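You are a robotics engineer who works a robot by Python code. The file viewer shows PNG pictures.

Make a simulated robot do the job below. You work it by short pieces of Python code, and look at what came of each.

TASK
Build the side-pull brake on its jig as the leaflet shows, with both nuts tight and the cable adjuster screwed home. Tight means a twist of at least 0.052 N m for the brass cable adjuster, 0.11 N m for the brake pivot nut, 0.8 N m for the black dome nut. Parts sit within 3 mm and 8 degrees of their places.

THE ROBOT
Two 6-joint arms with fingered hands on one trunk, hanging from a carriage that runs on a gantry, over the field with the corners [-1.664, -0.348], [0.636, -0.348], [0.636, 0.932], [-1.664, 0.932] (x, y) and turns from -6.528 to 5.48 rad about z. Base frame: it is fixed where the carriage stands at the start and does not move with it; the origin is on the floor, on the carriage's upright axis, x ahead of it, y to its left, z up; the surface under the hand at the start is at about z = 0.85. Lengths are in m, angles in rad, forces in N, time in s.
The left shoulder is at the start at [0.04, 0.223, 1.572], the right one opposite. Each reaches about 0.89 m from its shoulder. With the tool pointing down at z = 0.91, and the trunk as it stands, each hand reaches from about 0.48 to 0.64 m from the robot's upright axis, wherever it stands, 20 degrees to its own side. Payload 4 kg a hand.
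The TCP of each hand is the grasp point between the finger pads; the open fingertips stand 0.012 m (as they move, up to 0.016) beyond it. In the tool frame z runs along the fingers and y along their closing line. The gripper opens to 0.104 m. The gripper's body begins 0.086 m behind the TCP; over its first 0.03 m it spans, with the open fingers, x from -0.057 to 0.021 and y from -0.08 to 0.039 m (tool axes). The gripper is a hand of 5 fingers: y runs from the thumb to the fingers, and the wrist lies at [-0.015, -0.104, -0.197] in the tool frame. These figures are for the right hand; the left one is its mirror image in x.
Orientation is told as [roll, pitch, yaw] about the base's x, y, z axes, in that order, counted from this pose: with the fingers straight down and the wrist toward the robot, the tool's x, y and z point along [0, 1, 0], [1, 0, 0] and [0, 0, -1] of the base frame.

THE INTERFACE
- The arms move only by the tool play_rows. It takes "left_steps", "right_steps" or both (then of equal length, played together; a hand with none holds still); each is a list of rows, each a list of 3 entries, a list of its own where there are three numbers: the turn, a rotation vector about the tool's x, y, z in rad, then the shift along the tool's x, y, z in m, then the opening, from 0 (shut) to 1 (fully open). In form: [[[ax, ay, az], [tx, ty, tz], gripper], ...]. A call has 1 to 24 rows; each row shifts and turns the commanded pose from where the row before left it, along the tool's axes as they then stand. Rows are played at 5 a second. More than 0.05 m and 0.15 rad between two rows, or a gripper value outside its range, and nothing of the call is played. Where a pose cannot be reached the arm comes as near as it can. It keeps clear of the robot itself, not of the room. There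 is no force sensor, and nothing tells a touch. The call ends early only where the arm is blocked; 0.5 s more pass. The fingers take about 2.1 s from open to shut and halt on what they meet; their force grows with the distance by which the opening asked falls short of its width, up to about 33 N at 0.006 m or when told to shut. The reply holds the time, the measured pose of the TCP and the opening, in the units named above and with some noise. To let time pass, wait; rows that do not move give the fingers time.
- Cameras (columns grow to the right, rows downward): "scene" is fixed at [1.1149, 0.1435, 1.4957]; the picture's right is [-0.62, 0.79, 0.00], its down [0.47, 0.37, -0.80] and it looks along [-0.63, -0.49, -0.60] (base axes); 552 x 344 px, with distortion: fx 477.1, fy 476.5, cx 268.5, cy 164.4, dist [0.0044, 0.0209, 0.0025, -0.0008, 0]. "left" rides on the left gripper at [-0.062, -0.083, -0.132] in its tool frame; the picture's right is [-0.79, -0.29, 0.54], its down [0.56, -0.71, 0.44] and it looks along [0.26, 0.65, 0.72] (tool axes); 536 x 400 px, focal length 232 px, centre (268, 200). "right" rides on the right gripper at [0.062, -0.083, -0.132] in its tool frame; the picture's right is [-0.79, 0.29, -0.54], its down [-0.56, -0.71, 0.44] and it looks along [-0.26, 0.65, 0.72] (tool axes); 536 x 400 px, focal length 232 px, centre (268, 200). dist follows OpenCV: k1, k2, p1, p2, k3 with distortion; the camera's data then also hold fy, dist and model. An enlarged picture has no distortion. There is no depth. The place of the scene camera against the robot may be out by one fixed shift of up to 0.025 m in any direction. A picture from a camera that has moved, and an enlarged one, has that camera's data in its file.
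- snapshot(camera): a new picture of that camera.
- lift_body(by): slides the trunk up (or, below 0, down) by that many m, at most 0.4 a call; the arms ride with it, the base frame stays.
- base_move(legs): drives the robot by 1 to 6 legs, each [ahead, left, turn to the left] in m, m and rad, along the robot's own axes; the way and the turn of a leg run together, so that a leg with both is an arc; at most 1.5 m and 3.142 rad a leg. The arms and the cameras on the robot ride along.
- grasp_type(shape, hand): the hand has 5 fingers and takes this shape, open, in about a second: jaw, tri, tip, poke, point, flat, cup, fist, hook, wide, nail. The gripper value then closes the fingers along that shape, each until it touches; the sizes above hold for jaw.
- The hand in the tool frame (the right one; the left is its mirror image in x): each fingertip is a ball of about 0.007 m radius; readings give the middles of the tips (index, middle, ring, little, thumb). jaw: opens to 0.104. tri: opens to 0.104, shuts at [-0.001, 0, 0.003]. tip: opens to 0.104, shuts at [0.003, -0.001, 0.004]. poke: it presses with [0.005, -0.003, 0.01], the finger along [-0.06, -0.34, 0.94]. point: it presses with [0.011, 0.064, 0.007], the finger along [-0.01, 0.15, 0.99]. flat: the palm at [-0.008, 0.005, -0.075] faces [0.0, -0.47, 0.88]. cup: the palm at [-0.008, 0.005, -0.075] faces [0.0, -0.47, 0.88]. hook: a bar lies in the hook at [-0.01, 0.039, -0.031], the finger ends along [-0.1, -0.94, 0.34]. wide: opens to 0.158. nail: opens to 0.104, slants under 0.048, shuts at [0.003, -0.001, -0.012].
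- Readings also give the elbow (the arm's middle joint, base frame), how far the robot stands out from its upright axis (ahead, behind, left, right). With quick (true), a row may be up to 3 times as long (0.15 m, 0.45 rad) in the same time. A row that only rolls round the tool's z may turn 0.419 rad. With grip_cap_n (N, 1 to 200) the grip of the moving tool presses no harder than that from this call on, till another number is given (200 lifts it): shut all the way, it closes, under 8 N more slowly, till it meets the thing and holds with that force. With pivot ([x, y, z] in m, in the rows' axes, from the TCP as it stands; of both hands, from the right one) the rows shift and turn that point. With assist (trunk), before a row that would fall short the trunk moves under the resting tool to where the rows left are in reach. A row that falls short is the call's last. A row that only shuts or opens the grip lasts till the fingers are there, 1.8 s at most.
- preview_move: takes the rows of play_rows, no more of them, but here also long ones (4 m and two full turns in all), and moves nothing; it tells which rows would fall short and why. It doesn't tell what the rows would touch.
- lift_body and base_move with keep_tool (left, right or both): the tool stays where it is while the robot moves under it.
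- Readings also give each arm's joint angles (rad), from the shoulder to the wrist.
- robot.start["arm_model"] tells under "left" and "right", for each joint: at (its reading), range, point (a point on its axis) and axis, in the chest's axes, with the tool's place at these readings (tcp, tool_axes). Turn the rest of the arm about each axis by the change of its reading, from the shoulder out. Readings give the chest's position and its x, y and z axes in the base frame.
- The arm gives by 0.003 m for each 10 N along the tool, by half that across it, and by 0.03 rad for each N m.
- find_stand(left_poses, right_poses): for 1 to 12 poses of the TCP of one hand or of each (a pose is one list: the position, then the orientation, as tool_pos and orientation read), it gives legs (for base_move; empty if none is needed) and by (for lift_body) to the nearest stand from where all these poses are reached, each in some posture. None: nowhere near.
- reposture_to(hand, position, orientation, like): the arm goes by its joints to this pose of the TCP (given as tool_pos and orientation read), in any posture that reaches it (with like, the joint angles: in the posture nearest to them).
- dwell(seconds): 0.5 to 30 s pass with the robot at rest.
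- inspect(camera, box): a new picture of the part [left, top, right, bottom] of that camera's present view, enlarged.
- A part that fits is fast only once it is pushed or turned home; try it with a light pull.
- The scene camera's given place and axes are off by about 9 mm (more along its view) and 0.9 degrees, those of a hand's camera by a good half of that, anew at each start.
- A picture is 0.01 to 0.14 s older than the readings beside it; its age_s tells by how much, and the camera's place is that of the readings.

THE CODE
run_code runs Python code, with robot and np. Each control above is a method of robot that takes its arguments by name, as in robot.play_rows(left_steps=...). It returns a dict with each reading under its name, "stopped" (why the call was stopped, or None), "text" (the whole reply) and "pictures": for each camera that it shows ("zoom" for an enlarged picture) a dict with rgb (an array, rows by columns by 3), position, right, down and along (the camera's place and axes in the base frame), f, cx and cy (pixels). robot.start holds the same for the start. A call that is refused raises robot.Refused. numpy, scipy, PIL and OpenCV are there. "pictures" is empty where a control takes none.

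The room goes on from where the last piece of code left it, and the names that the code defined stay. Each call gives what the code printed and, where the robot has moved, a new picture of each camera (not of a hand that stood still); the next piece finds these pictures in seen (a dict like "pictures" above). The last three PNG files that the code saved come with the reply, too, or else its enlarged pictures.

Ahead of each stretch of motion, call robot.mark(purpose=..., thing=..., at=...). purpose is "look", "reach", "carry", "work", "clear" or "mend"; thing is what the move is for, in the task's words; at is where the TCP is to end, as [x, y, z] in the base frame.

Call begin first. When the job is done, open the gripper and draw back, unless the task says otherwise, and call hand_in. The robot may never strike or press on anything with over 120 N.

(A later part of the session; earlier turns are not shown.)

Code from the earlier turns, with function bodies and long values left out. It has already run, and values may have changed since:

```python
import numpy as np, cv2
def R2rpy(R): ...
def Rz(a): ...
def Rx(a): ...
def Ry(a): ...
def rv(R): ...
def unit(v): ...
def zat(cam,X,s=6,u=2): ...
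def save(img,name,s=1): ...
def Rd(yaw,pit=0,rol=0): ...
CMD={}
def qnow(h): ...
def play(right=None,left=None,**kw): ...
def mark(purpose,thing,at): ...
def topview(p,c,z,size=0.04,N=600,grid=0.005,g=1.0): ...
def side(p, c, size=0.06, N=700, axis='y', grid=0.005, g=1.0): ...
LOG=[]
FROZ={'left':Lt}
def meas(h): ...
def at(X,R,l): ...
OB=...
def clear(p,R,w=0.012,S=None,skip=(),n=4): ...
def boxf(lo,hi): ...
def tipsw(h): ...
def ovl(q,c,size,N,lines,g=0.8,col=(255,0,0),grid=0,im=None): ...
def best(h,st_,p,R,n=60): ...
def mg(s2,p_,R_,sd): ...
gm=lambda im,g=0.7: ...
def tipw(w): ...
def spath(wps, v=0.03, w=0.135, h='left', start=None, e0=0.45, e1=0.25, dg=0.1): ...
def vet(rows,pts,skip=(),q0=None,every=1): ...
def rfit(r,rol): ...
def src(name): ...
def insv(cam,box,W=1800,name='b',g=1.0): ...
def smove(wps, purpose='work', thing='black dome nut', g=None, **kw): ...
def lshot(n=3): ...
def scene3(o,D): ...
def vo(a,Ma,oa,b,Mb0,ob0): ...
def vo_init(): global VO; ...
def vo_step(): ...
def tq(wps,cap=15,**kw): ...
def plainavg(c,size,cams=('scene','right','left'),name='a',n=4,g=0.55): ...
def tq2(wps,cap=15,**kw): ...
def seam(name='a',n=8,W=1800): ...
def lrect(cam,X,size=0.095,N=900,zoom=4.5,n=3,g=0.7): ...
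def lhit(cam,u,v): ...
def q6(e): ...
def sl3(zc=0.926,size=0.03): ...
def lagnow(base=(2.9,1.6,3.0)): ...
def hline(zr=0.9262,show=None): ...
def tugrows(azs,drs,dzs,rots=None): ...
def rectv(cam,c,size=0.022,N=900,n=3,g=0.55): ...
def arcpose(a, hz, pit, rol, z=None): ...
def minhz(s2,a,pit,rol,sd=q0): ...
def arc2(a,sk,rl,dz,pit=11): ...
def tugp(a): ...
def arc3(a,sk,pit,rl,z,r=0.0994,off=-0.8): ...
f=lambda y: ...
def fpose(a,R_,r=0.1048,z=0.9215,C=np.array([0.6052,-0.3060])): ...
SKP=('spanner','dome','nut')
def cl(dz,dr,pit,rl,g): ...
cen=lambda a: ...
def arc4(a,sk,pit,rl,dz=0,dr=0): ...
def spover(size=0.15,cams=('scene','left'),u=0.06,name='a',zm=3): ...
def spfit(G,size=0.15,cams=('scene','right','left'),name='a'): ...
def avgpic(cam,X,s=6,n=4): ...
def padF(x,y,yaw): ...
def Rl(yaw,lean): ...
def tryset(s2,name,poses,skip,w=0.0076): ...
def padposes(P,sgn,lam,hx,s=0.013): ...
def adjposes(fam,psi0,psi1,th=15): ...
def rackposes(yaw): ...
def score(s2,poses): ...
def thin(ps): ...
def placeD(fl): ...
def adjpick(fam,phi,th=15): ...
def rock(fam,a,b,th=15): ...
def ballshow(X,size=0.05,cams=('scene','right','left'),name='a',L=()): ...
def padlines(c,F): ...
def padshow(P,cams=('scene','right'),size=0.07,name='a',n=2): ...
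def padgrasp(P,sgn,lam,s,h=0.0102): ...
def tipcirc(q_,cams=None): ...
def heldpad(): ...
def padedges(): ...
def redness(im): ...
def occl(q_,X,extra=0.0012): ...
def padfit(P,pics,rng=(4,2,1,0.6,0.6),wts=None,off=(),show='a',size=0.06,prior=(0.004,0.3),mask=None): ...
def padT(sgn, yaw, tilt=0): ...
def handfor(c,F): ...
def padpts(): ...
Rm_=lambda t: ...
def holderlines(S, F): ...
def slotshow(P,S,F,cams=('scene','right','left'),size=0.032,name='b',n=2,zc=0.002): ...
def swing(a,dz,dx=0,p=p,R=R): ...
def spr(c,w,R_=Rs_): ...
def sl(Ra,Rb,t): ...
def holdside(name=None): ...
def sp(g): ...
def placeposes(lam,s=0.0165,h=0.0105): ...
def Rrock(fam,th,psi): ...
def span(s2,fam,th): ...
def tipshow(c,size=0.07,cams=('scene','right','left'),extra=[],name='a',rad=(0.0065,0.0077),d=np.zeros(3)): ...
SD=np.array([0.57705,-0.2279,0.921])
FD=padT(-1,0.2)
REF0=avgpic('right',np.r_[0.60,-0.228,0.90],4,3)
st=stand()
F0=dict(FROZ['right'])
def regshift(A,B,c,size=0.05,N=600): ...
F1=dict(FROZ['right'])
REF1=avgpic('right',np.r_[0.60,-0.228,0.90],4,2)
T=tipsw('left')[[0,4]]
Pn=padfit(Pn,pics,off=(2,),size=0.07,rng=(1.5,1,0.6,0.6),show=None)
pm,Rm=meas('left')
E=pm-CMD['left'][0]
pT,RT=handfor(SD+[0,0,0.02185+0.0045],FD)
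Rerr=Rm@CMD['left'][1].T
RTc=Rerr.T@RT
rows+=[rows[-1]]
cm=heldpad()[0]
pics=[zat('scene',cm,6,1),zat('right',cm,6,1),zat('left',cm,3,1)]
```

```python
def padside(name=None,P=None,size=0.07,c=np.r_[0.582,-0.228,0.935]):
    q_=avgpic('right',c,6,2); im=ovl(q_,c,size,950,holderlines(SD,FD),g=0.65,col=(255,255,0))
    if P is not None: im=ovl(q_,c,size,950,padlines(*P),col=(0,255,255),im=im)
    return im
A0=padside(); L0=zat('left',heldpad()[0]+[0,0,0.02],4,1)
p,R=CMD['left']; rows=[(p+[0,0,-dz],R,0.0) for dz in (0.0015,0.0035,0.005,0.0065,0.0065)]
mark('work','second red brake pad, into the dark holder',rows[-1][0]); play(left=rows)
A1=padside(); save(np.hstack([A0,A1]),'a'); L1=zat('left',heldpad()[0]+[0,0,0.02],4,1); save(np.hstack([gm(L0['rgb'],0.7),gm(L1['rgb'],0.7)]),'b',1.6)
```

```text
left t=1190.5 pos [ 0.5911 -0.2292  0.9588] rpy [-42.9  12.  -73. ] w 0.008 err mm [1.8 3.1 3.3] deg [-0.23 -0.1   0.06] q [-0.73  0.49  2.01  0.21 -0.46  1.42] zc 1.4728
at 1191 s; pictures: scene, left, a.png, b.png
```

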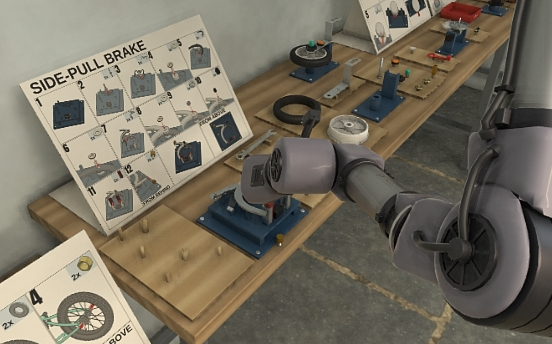

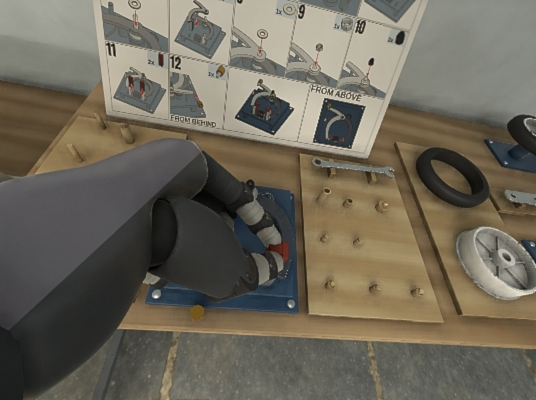

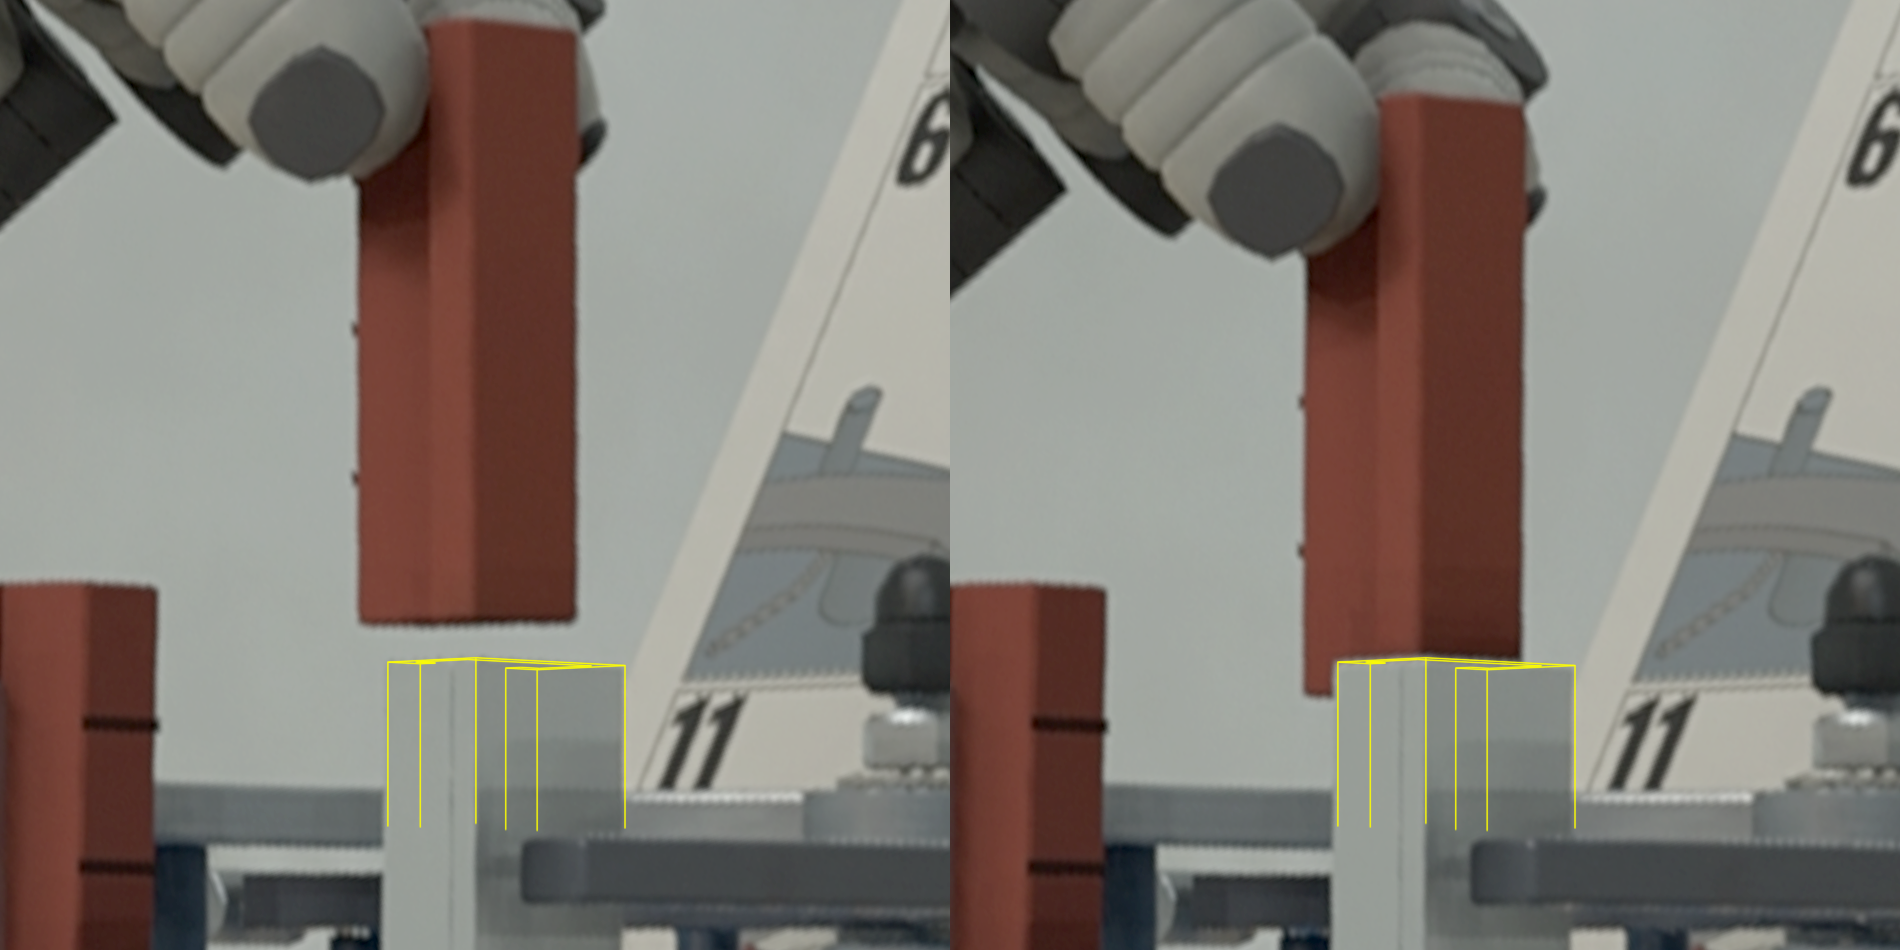

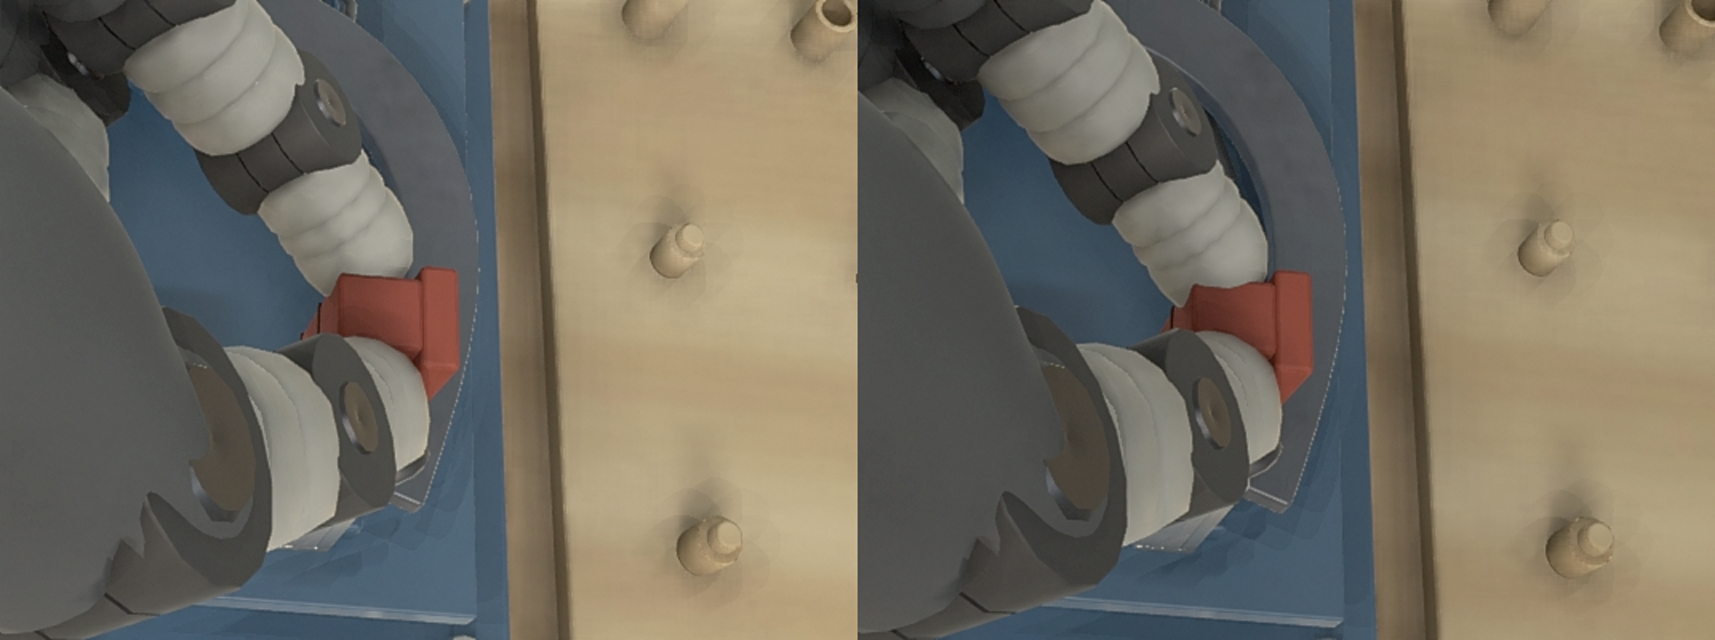

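```python
p,R=CMD['left']; rows=[(p+[0,0,-dz],R,0.0) for dz in (0.002,0.005,0.008,0.011,0.013,0.014)]
vet([(a+E,b,c) for a,b,c in rows],lambda g:tipw(0.0076),skip=SKP+('pad2',))
mark('work','second red brake pad, into the dark holder',rows[-1][0]); play(left=rows)
A0=A1; A1=padside(c=np.r_[0.59,-0.228,0.922]); save(np.hstack([A0,A1]),'a'); L0=L1; L1=zat('left',heldpad()[0]+[0,0,0.02],4,1); save(np.hstack([gm(L0['rgb'],0.7),gm(L1['rgb'],0.7)]),'b',1.6)
```

```text
6 rows, step [0.004 0.   ] min margin 0.43 q end [-0.7   0.46  1.98  0.25 -0.45  1.35]
  clear [(18.5, 'pad1'), (15.7, 'pad1'), (13.0, 'pad1'), (10.3, 'pad1'), (8.6, 'pad1'), (7.8, 'pad1')]
left t=1191.9 pos [ 0.5917 -0.2294  0.9448] rpy [-42.9  12.  -73.1] w 0.008 err mm [2.5 2.8 3.3] deg [-0.19 -0.12 -0.  ] q [-0.7   0.46  1.97  0.24 -0.44  1.36] zc 1.4728
at 1192 s; pictures: scene, left, a.png, b.png
```

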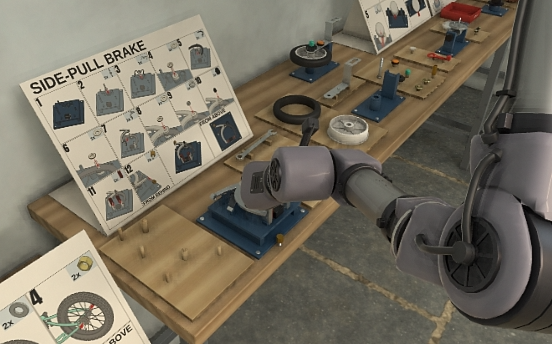

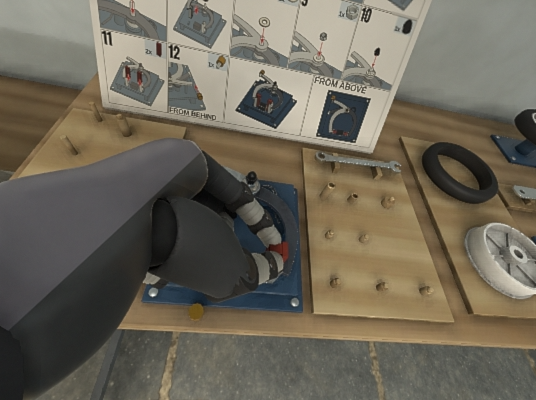

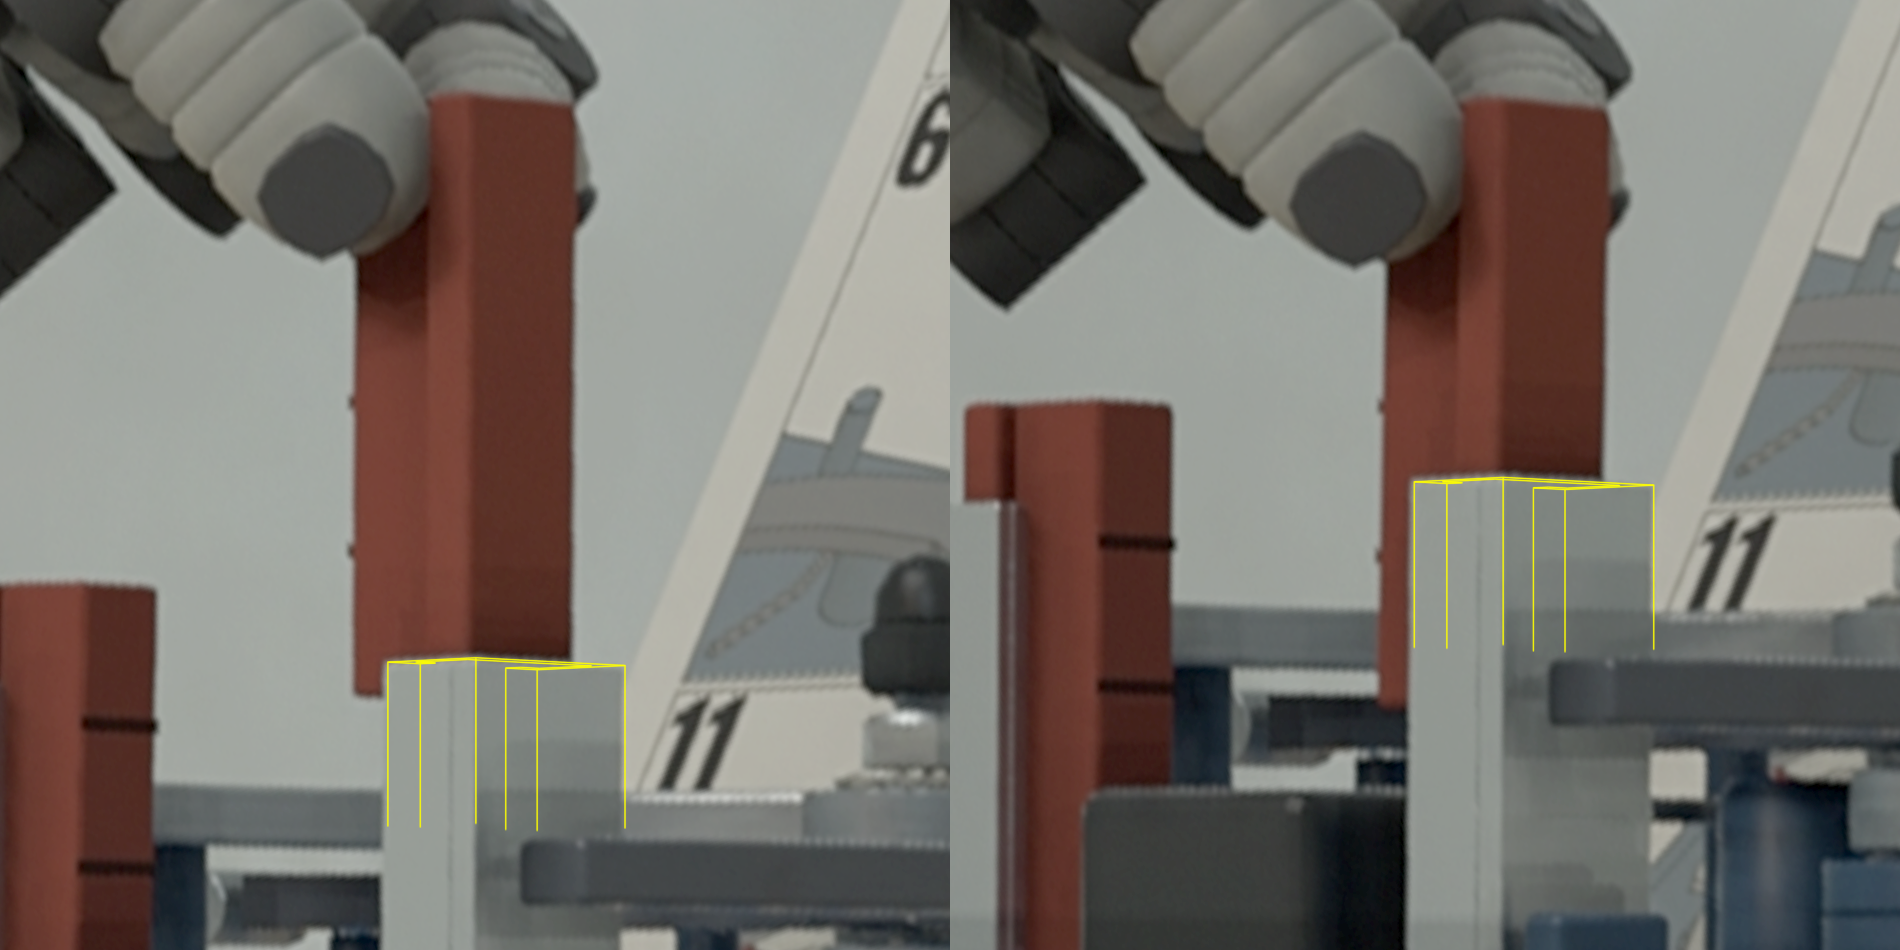

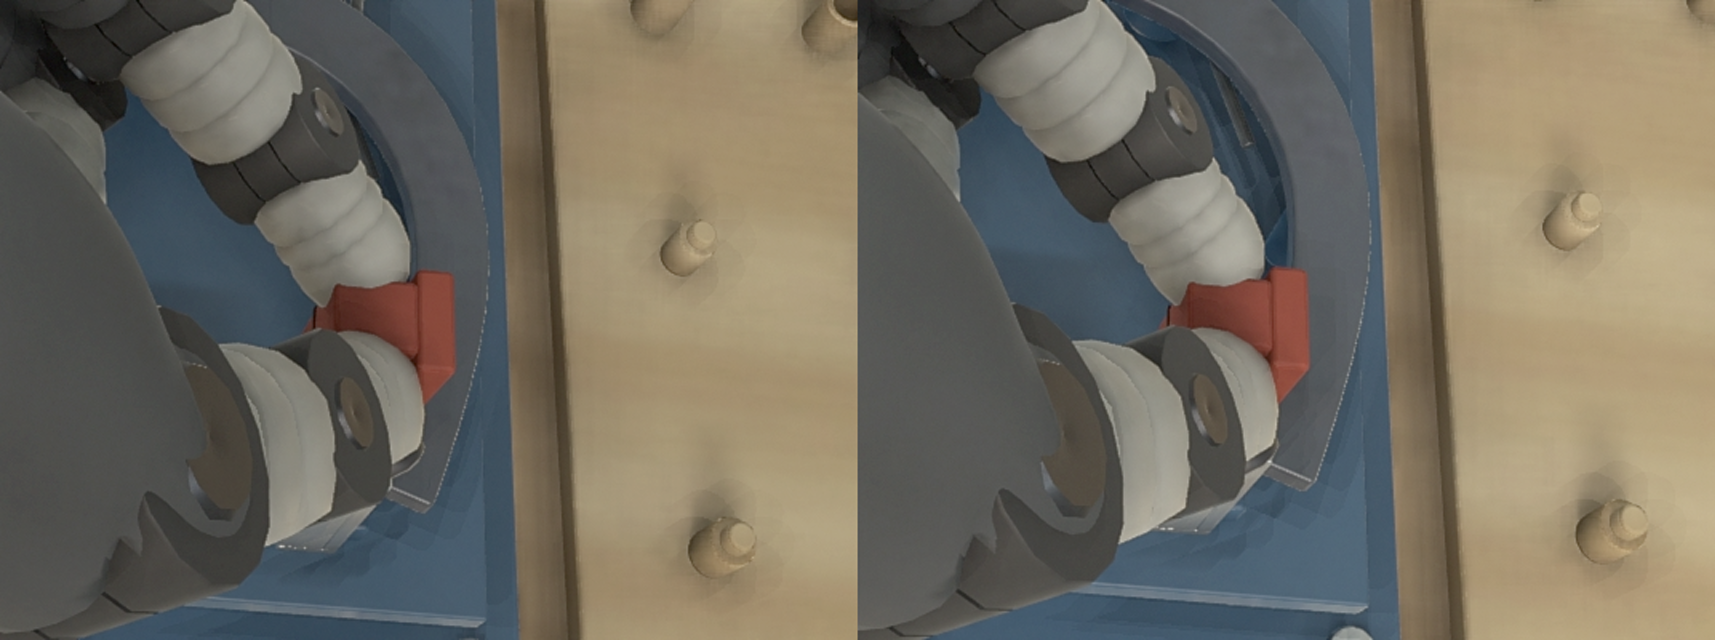

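```python
p,R=CMD['left']; E=np.array([0.0012,0.0033,0.003]); TH=np.array([0.0,-0.0178,0.003])
R2=Ry(np.radians(-16))@R; print(np.degrees(R2rpy(R2)))
TOP=np.array([0.5828,-0.2279,0.0])
pa=at(TOP+[0,0,0.9485+0.0077+0.0035],R2,TH)-E; pb=at(TOP+[0,0,0.9283+0.0077-0.001],R2,TH)-E
print(p,pa,pb)
pre=[(p,R,0.10),(p,R,0.17),(p+[0,0,0.001],R,0.2)]
rows=pre+spath([(p+[0,-0.001,0.011],sl(R,R2,0.3),0.2),((p+pa)/2*[1,1,0]+[0,0,pa[2]+0.001],sl(R,R2,0.75),0.2),(pa,R2,0.2)],v=0.008,w=0.08,start=pre[-1])
OB['pad2']=boxf([0.577,-0.2337,0.904],[0.5808,-0.2221,0.9485]); OB['pad2b']=boxf([0.577,-0.2317,0.904],[0.5904,-0.2241,0.9485])
q_=vet([(a+E,b,c) for a,b,c in rows],lambda g:tipw(max(0.0076,g*0.104)),skip=SKP)
print(clear(pb+E,R2,S=tipw(0.021),skip=SKP+('pad2','pad2b'),n=3),mg(st,pb,R2,q_))
```

```text
[-27.5055   7.2359 -70.4737]
[ 0.5893 -0.2322  0.9415] [ 0.5889 -0.2477  0.9571] [ 0.5889 -0.2477  0.9324]
9 rows, step [0.006 0.079] min margin 0.44 q end [-0.61  0.36  2.07  0.   -0.81  1.29]
  clear [(-1.4, 'pad2'), (1.1, 'pad2'), (2.4, 'pad2'), (2.4, 'pad2'), (4.4, 'pad2'), (5.6, 'pad2'), (5.0, 'pad2'), (4.1, 'pad2b'), (3.5, 'pad2b')]
[(6.3, 'holderR', 15), (16.1, 'pad1', 44), (19.1, 'darkarm', 15)] (np.float64(0.485853179869612), array([-0.5705,  0.3109,  1.9749, -0.0035, -0.7488,  1.2466]))
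at 1192 s; pictures: none, as the robot has not moved
```

```python
mark('work','second red brake pad, pressed home in the dark holder',pb); play(left=rows)
print(tipsw('left')[[0,4]].round(4))
tipshow(np.r_[0.583,-0.228,0.945],0.06)
```

```text
left t=1194.8 pos [ 0.5898 -0.2445  0.9613] rpy [-27.8   7.  -70.7] w 0.0227 err mm [0.9 3.2 4.2] deg [-0.35  0.14 -0.22] q [-0.61  0.36  2.07  0.   -0.8   1.29] zc 1.4728
[[ 0.5872 -0.263   0.9583]
 [ 0.5827 -0.228   0.9611]]
at 1195 s; pictures: scene, left, a.png
```

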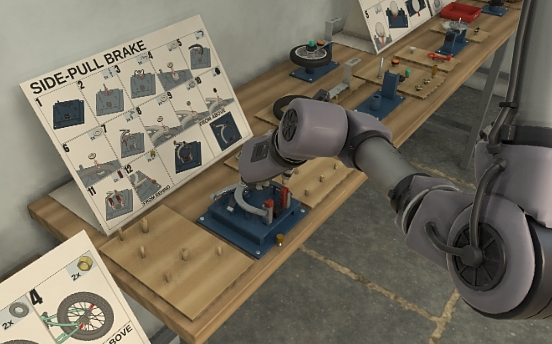

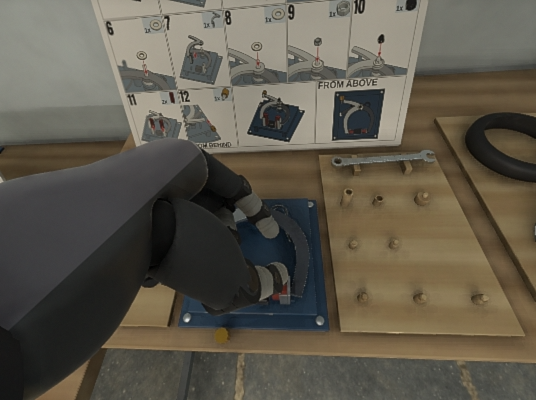

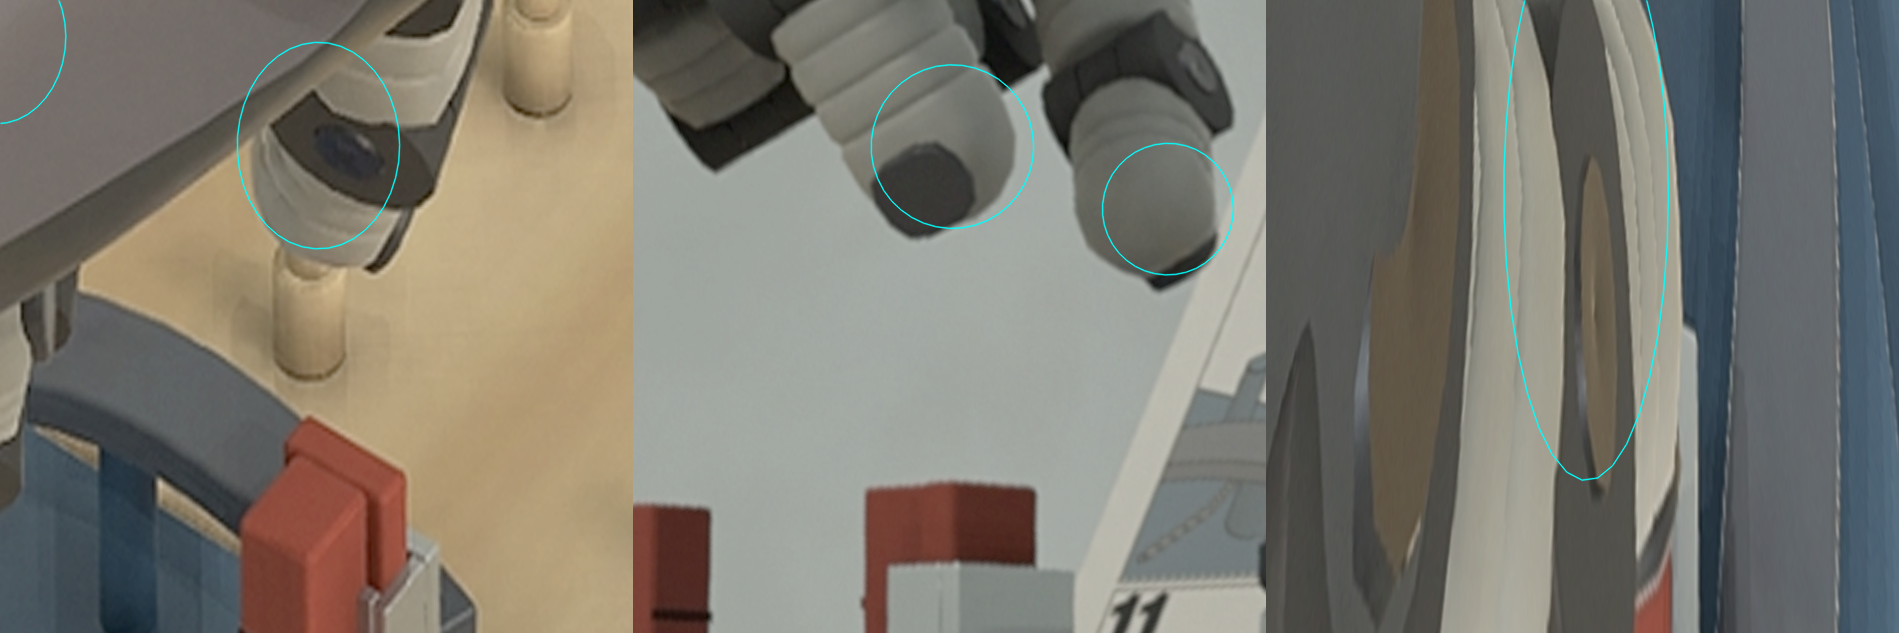

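```python
c_=np.r_[0.59,-0.228,0.91]; A0=ovl(avgpic('right',c_,6,2),c_,0.07,950,[],g=0.6)
p,R=CMD['left']; pb2=pb+[-0.0008,-0.0008,-0.0008]
rows=spath([(pb2+[0,0,0.006],R,0.2)],v=0.008,e1=0.6)+[(pb2+[0,0,0.0035],R,0.2),(pb2+[0,0,0.0015],R,0.2),(pb2,R,0.2),(pb2,R,0.2)]
play(left=rows); print(tipsw('left')[[0,4]].round(4))
A1=ovl(avgpic('right',c_,6,2),c_,0.07,950,[],g=0.6); save(np.hstack([A0,A1]),'a')
```

```text
left t=1196.8 pos [ 0.5899 -0.2454  0.9383] rpy [-28.    7.1 -70.9] w 0.0206 err mm [1.8 3.1 6.7] deg [-0.3   0.37 -0.38] q [-0.59  0.33  1.99 -0.   -0.74  1.26] zc 1.4729
[[ 0.5873 -0.2639  0.9352]
 [ 0.5814 -0.228   0.9378]]
at 1197 s; pictures: scene, left, a.png
```

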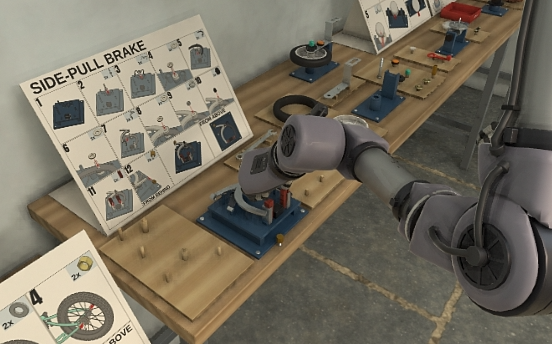

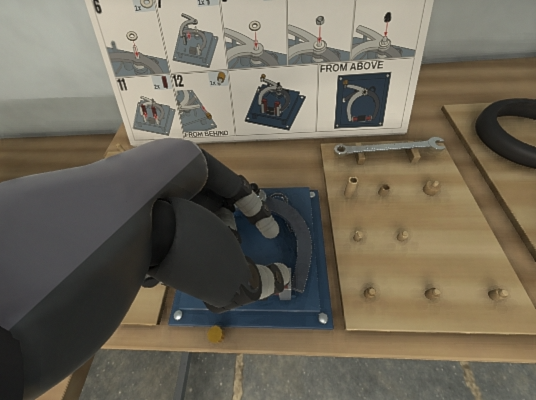

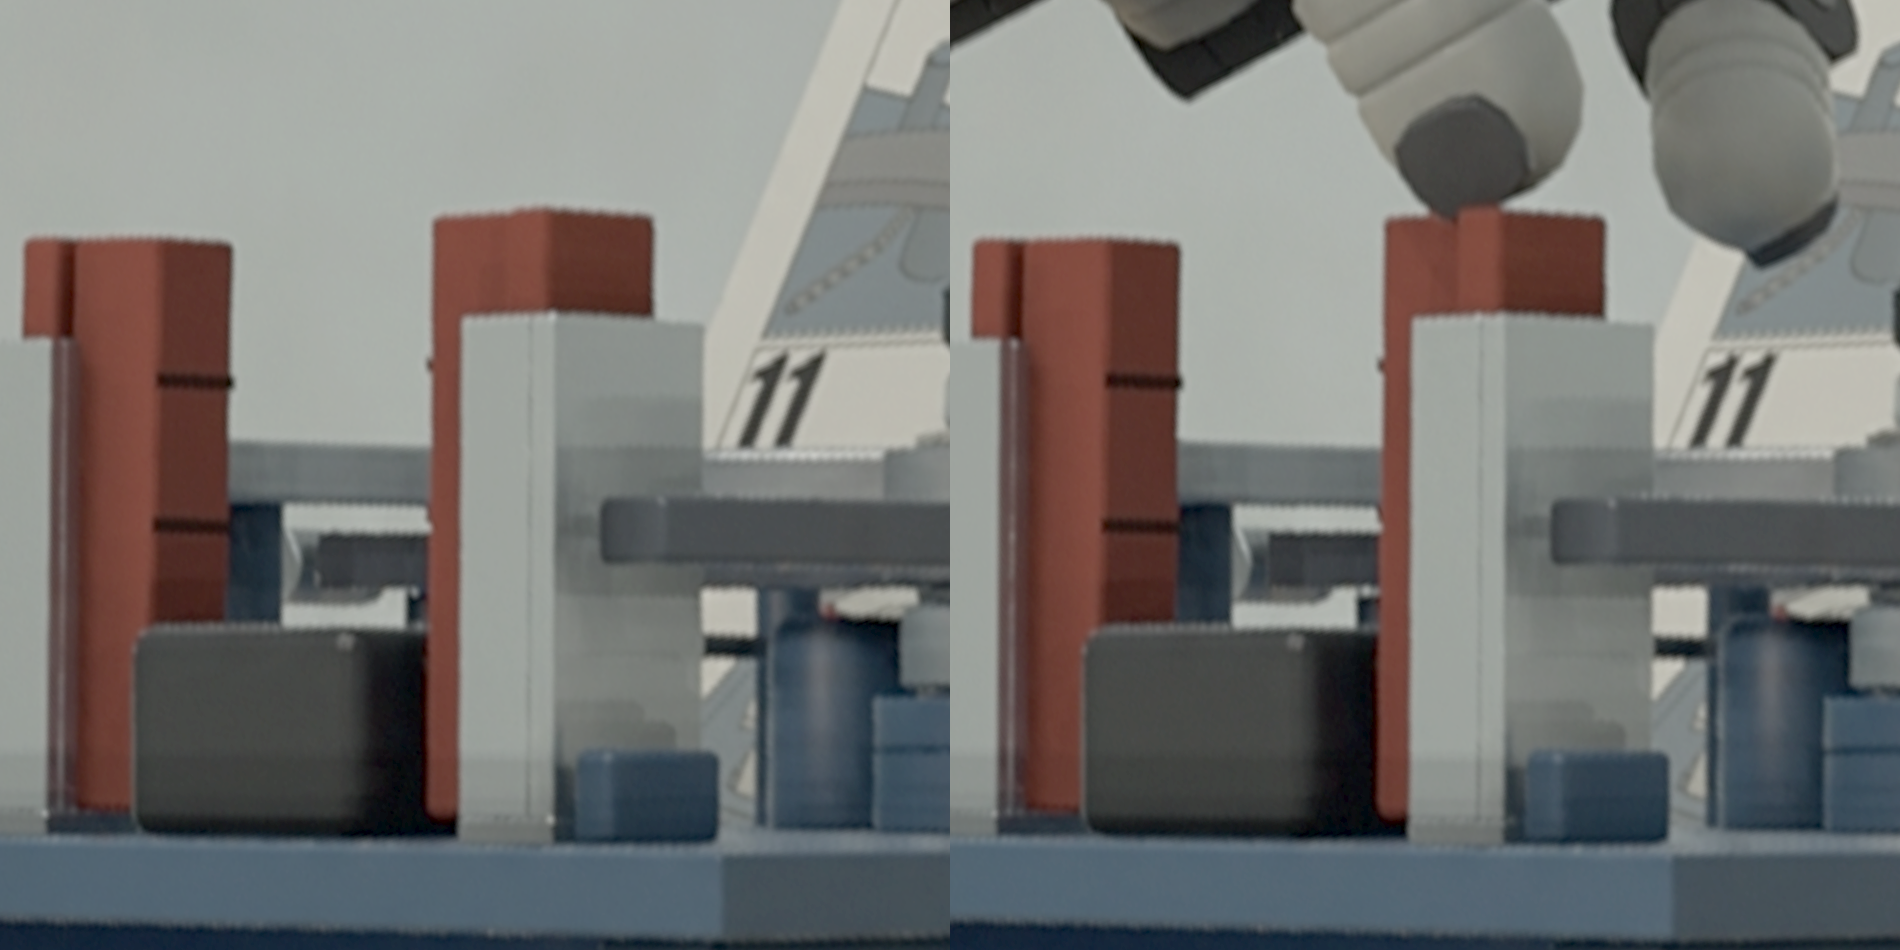

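```python
OB['pad2']=boxf([0.577,-0.2337,0.884],[0.5904,-0.2221,0.9287]); OB.pop('pad2b',None); OB['pad1']=boxf([0.6205,-0.234,0.884],[0.634,-0.2225,0.9287])
ce=np.r_[0.666,-0.326,0.9125]; PE_=avgpic('scene',ce,6,6)
save(np.hstack([topview(PE_,ce[:2],0.915,0.04,950,0.005,0.7),side(PE_,[0.666,-0.3217,0.9125],0.04,950,'y',g=0.7)]),'a')
ca=np.r_[0.6387,-0.1936,0.862]; PA_=[avgpic(c_,ca,6,3 if c_!='left' else 1) for c_ in ('scene','right','left')]
save(np.hstack([side(PA_[0],ca,0.035,633,'v',g=0.7),side(PA_[1],ca,0.035,633,'v',g=0.7),topview(PA_[2],ca[:2],0.873,0.035,633,0.005,0.7)]),'b')
print(src('topview')); print(src('ovl'))
```

```text
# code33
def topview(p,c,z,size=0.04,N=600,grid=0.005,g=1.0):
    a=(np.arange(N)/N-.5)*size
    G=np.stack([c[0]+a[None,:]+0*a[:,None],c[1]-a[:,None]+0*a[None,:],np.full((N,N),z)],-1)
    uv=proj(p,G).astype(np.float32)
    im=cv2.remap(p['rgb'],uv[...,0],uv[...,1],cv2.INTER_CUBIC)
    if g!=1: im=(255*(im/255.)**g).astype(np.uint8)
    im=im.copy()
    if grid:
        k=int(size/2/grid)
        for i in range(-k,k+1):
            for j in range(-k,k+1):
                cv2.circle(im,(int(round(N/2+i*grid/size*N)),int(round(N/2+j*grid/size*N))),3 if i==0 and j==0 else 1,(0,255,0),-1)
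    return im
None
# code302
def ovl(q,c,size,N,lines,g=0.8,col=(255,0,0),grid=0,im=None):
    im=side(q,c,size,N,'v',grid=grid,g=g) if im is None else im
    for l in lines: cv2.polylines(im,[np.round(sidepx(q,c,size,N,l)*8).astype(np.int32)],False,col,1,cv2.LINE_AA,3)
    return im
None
at 1197 s; pictures: a.png, b.png
```

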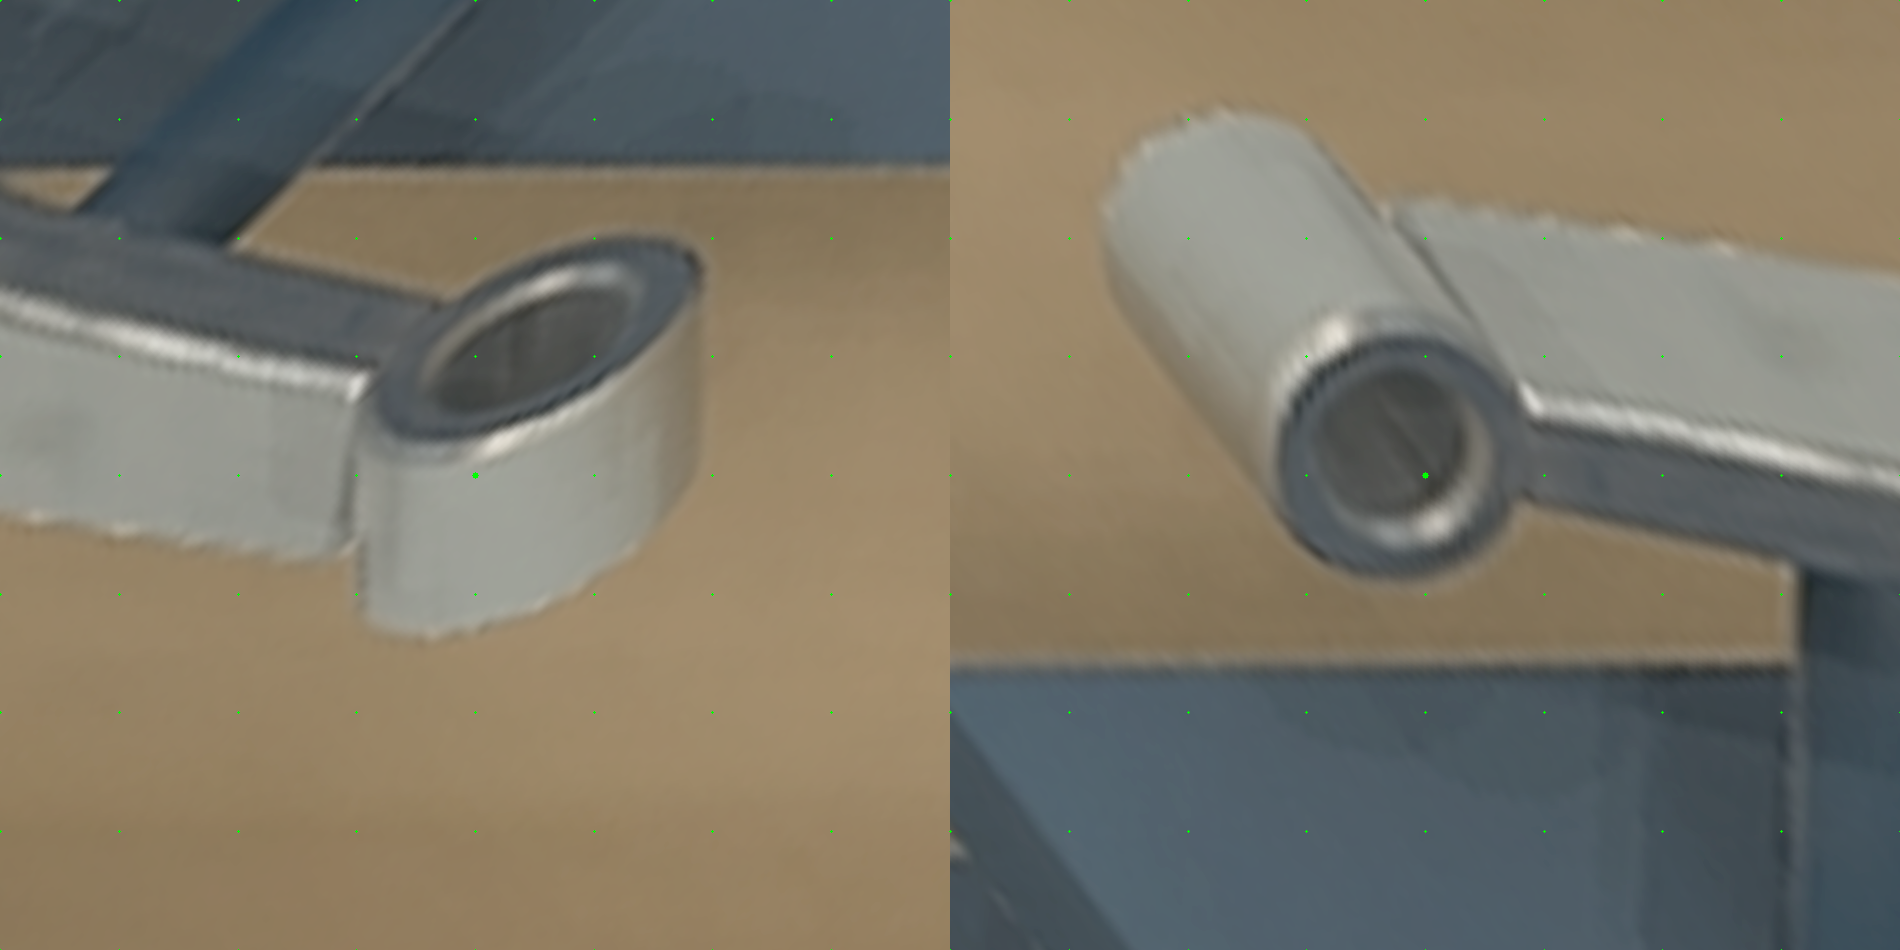

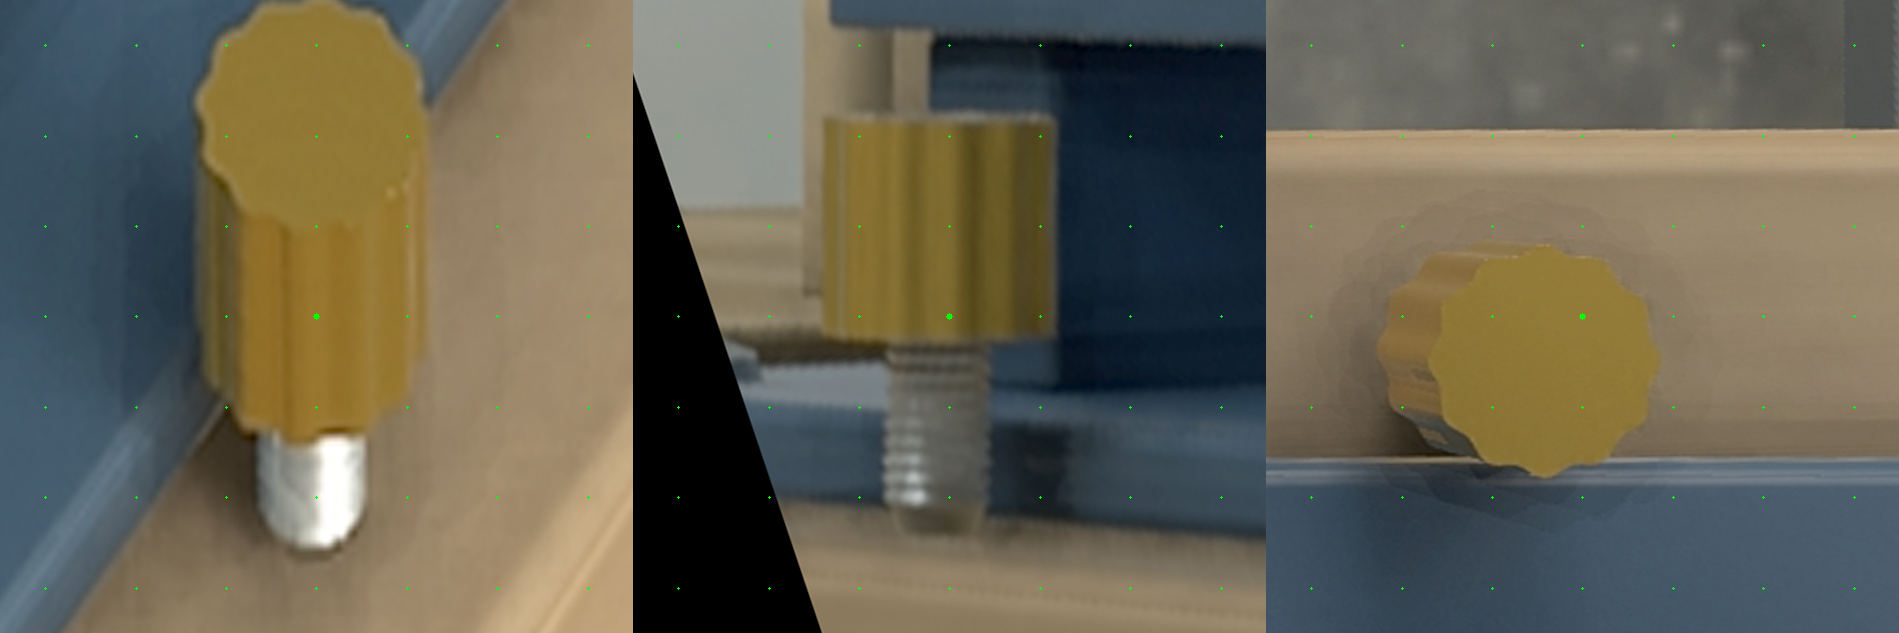

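```python
EYE=np.array([0.6666,-0.3300,0.9128]); EAX=unit([0.017,1,0])
def circ(c,ax,r,n=49):
    a=unit(np.cross(ax,[0.3,0.2,1.])) if abs(ax[2])<0.9 else unit(np.cross(ax,[1.,0,0])); b=np.cross(ax,a); t=np.linspace(0,2*np.pi,n); return c+r*(np.cos(t)[:,None]*a+np.sin(t)[:,None]*b)
def eyelines(): return [circ(EYE,EAX,0.0055),circ(EYE+EAX*0.008,EAX,0.0055),circ(EYE+EAX*0.008,EAX,0.0031),circ(EYE,EAX,0.0031)]
def adjlines(c,ax):   # c: middle of the head; ax: toward the thread's tip
    return [circ(c-ax*0.0061,ax,0.0065),circ(c+ax*0.0061,ax,0.0065),circ(c+ax*0.0061,ax,0.003),circ(c+ax*0.0158,ax,0.003),circ(c+ax*0.0168,ax,0.0022)]
AD=np.array([0.6390,-0.1935,0.8669])
save(np.hstack([ovl(PE_,EYE+EAX*0.004,0.025,633,eyelines(),g=0.7)]+[ovl(q_,AD-[0,0,0.004],0.035,633,adjlines(AD,np.array([0,0,-1.])),g=0.7) for q_ in PA_[:2]]),'a')
L=[(e['left_width'],e['left_fingertips'][0],e['left_fingertips'][4]) for e in LOG if e.get('left_shape')=='tip' and 'left_fingertips' in e]
for w0 in (0.008,0.011,0.014,0.018,0.021):
    s_=[x for x in L if abs(x[0]-w0)<0.0015]
    if s_: print(w0,len(s_),np.mean([x[0] for x in s_]).round(4),np.median([x[1] for x in s_],0).round(4),np.median([x[2] for x in s_],0).round(4))
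uu=unit([-0.0066,0.0265,0.001]); zz_=unit(np.array([0,0,1.])-uu*uu[2]); GA=np.stack([np.cross(uu,zz_),uu,zz_],1); PA=np.array([-0.0034,-0.0002,0.0035])
def Rins(psi,th=0): return Ry(np.radians(psi))@Rx(np.radians(th))@Rd(180)@GA.T
def Rpick(phi,th=0): return Rz(np.radians(phi))@Rx(np.radians(th-90))@Rd(180)@GA.T
HCEN=EYE-EAX*0.017
print(qnow('left').round(2))
for th in (0,6):
  for phi in (-45,-30,-15,0,15):
    R_=Rpick(phi,th); p_=at(AD,R_,PA); print('pick',th,phi,[(x[0],x[1].round(2).tolist()) for x in best('left',st,p_,R_,n=8)[:3]],clear(p_,R_,S=tipw(0.022),skip=SKP+('adj',),n=2))
  for psi in (-70,-50,-20,10,30,45):
    R_=Rins(psi,th); p_=at(HCEN,R_,PA); print('ins',th,psi,[(x[0],x[1].round(2).tolist()) for x in best('left',st,p_,R_,n=8)[:3]],clear(p_,R_,S=tipw(0.018),skip=('dome','nut','adj'),n=2))
```

```text
0.008 21 0.0082 [-0.0061  0.0081  0.0035] [ 0.0002 -0.0098  0.0025]
0.011 9 0.0103 [-0.006   0.0095  0.0033] [ 0.0003 -0.0098  0.0022]
0.014 3 0.0142 [-0.007   0.0146  0.0042] [-0.0005 -0.0143  0.0024]
0.018 11 0.0179 [-0.0069  0.0147  0.004 ] [ 0.0001 -0.0164  0.003 ]
0.021 8 0.0212 [-0.0073  0.0173  0.0039] [ 0.0008 -0.0176  0.0033]
[-0.59  0.33  1.99 -0.   -0.74  1.26]
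pick 0 -45 [] [(-1.1, 'table', 65), (0.3, 'base', 18)]
pick 0 -30 [] [(1.6, 'base', 16), (4.5, 'table', 21)]
pick 0 -15 [(0.35, [-0.23, 0.25, 0.41, -0.36, 1.66, -1.08])] [(2.5, 'base', 15), (5.4, 'table', 19)]
pick 0 0 [(0.34, [-0.37, 0.16, 0.71, -0.13, 1.4, -1.18])] [(4.8, 'base', 15), (6.2, 'table', 18)]
pick 0 15 [(0.24, [-0.42, 0.06, 0.89, 0.09, 1.25, -1.36])] [(5.7, 'base', 0), (7.0, 'table', 17)]
ins 0 -70 [(0.27, [0.21, 0.1, 1.16, -0.47, -1.48, -0.91])] [(6.3, 'plate', 9), (13.3, 'rails', 2)]
ins 0 -50 [(0.42, [0.1, 0.25, 1.45, 0.0, -1.51, -0.95]), (0.02, [0.11, 0.54, 1.38, -2.85, 1.45, 2.13])] [(12.5, 'silver', 15), (13.3, 'plate', 0)]
ins 0 -20 [(0.82, [-0.03, 0.75, 1.24, -2.04, 1.1, 1.9]), (0.75, [-0.07, 0.6, 1.6, 0.82, -1.26, -0.92])] [(12.2, 'silver', 15), (15.5, 'pinA', 1)]
ins 0 10 [(0.95, [-0.09, 0.81, 1.32, 1.73, -1.05, -1.4]), (0.82, [-0.03, 0.73, 0.86, -1.29, 1.15, 1.29])] [(12.3, 'silver', 15), (16.7, 'pinA', 0)]
ins 0 30 [(0.61, [0.16, 0.75, 0.74, 2.08, -1.4, -1.84]), (0.1, [0.31, 0.64, 0.14, -1.16, 1.56, 0.85])] [(12.2, 'silver', 15), (17.0, 'plate', 15)]
ins 0 45 [] [(12.5, 'silver', 15), (13.0, 'plate', 15)]
pick 6 -45 [] [(1.7, 'base', 17), (2.2, 'rails', 15)]
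pick 6 -30 [(0.27, [-0.17, 0.35, 0.32, -0.6, 1.74, -0.95]), (0.19, [-0.24, 0.53, 0.64, 2.67, -1.58, 2.45])] [(2.1, 'base', 15), (5.5, 'rails', 15)]
pick 6 -15 [(0.45, [-0.37, 0.27, 0.69, -0.34, 1.44, -0.97])] [(2.5, 'base', 15), (7.3, 'table', 19)]
pick 6 0 [(0.35, [-0.47, 0.18, 0.91, -0.12, 1.22, -1.1])] [(4.8, 'base', 15), (7.7, 'table', 18)]
pick 6 15 [(0.25, [-0.5, 0.07, 1.06, 0.11, 1.07, -1.31])] [(5.7, 'base', 0), (7.9, 'table', 16)]
ins 6 -70 [(0.28, [0.27, 0.11, 1.08, -0.43, -1.53, -0.85])] [(7.9, 'plate', 4), (13.4, 'silver', 15)]
ins 6 -50 [(0.43, [0.17, 0.26, 1.37, 0.03, -1.57, -0.91]), (0.02, [0.17, 0.53, 1.29, -2.84, 1.51, 2.16])] [(12.5, 'silver', 15), (13.3, 'plate', 0)]
ins 6 -20 [(0.8, [0.04, 0.73, 1.16, -2.06, 1.2, 1.92]), (0.65, [0.01, 0.59, 1.52, 0.85, -1.35, -0.9])] [(12.1, 'silver', 15), (15.9, 'pinA', 1)]
ins 6 10 [(0.81, [0.01, 0.78, 1.22, 1.68, -1.2, -1.36]), (0.71, [0.07, 0.72, 0.74, -1.39, 1.26, 1.34])] [(12.3, 'silver', 15), (16.7, 'pinA', 0)]
ins 6 30 [(0.34, [0.43, 0.71, 0.38, 1.87, -1.58, -1.9]), (0.32, [0.44, 0.7, 0.35, 1.85, -1.58, -1.91])] [(12.2, 'silver', 15), (17.1, 'plate', 15)]
ins 6 45 [] [(12.5, 'silver', 15), (13.1, 'plate', 15)]
at 1197 s; pictures: a.png
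```

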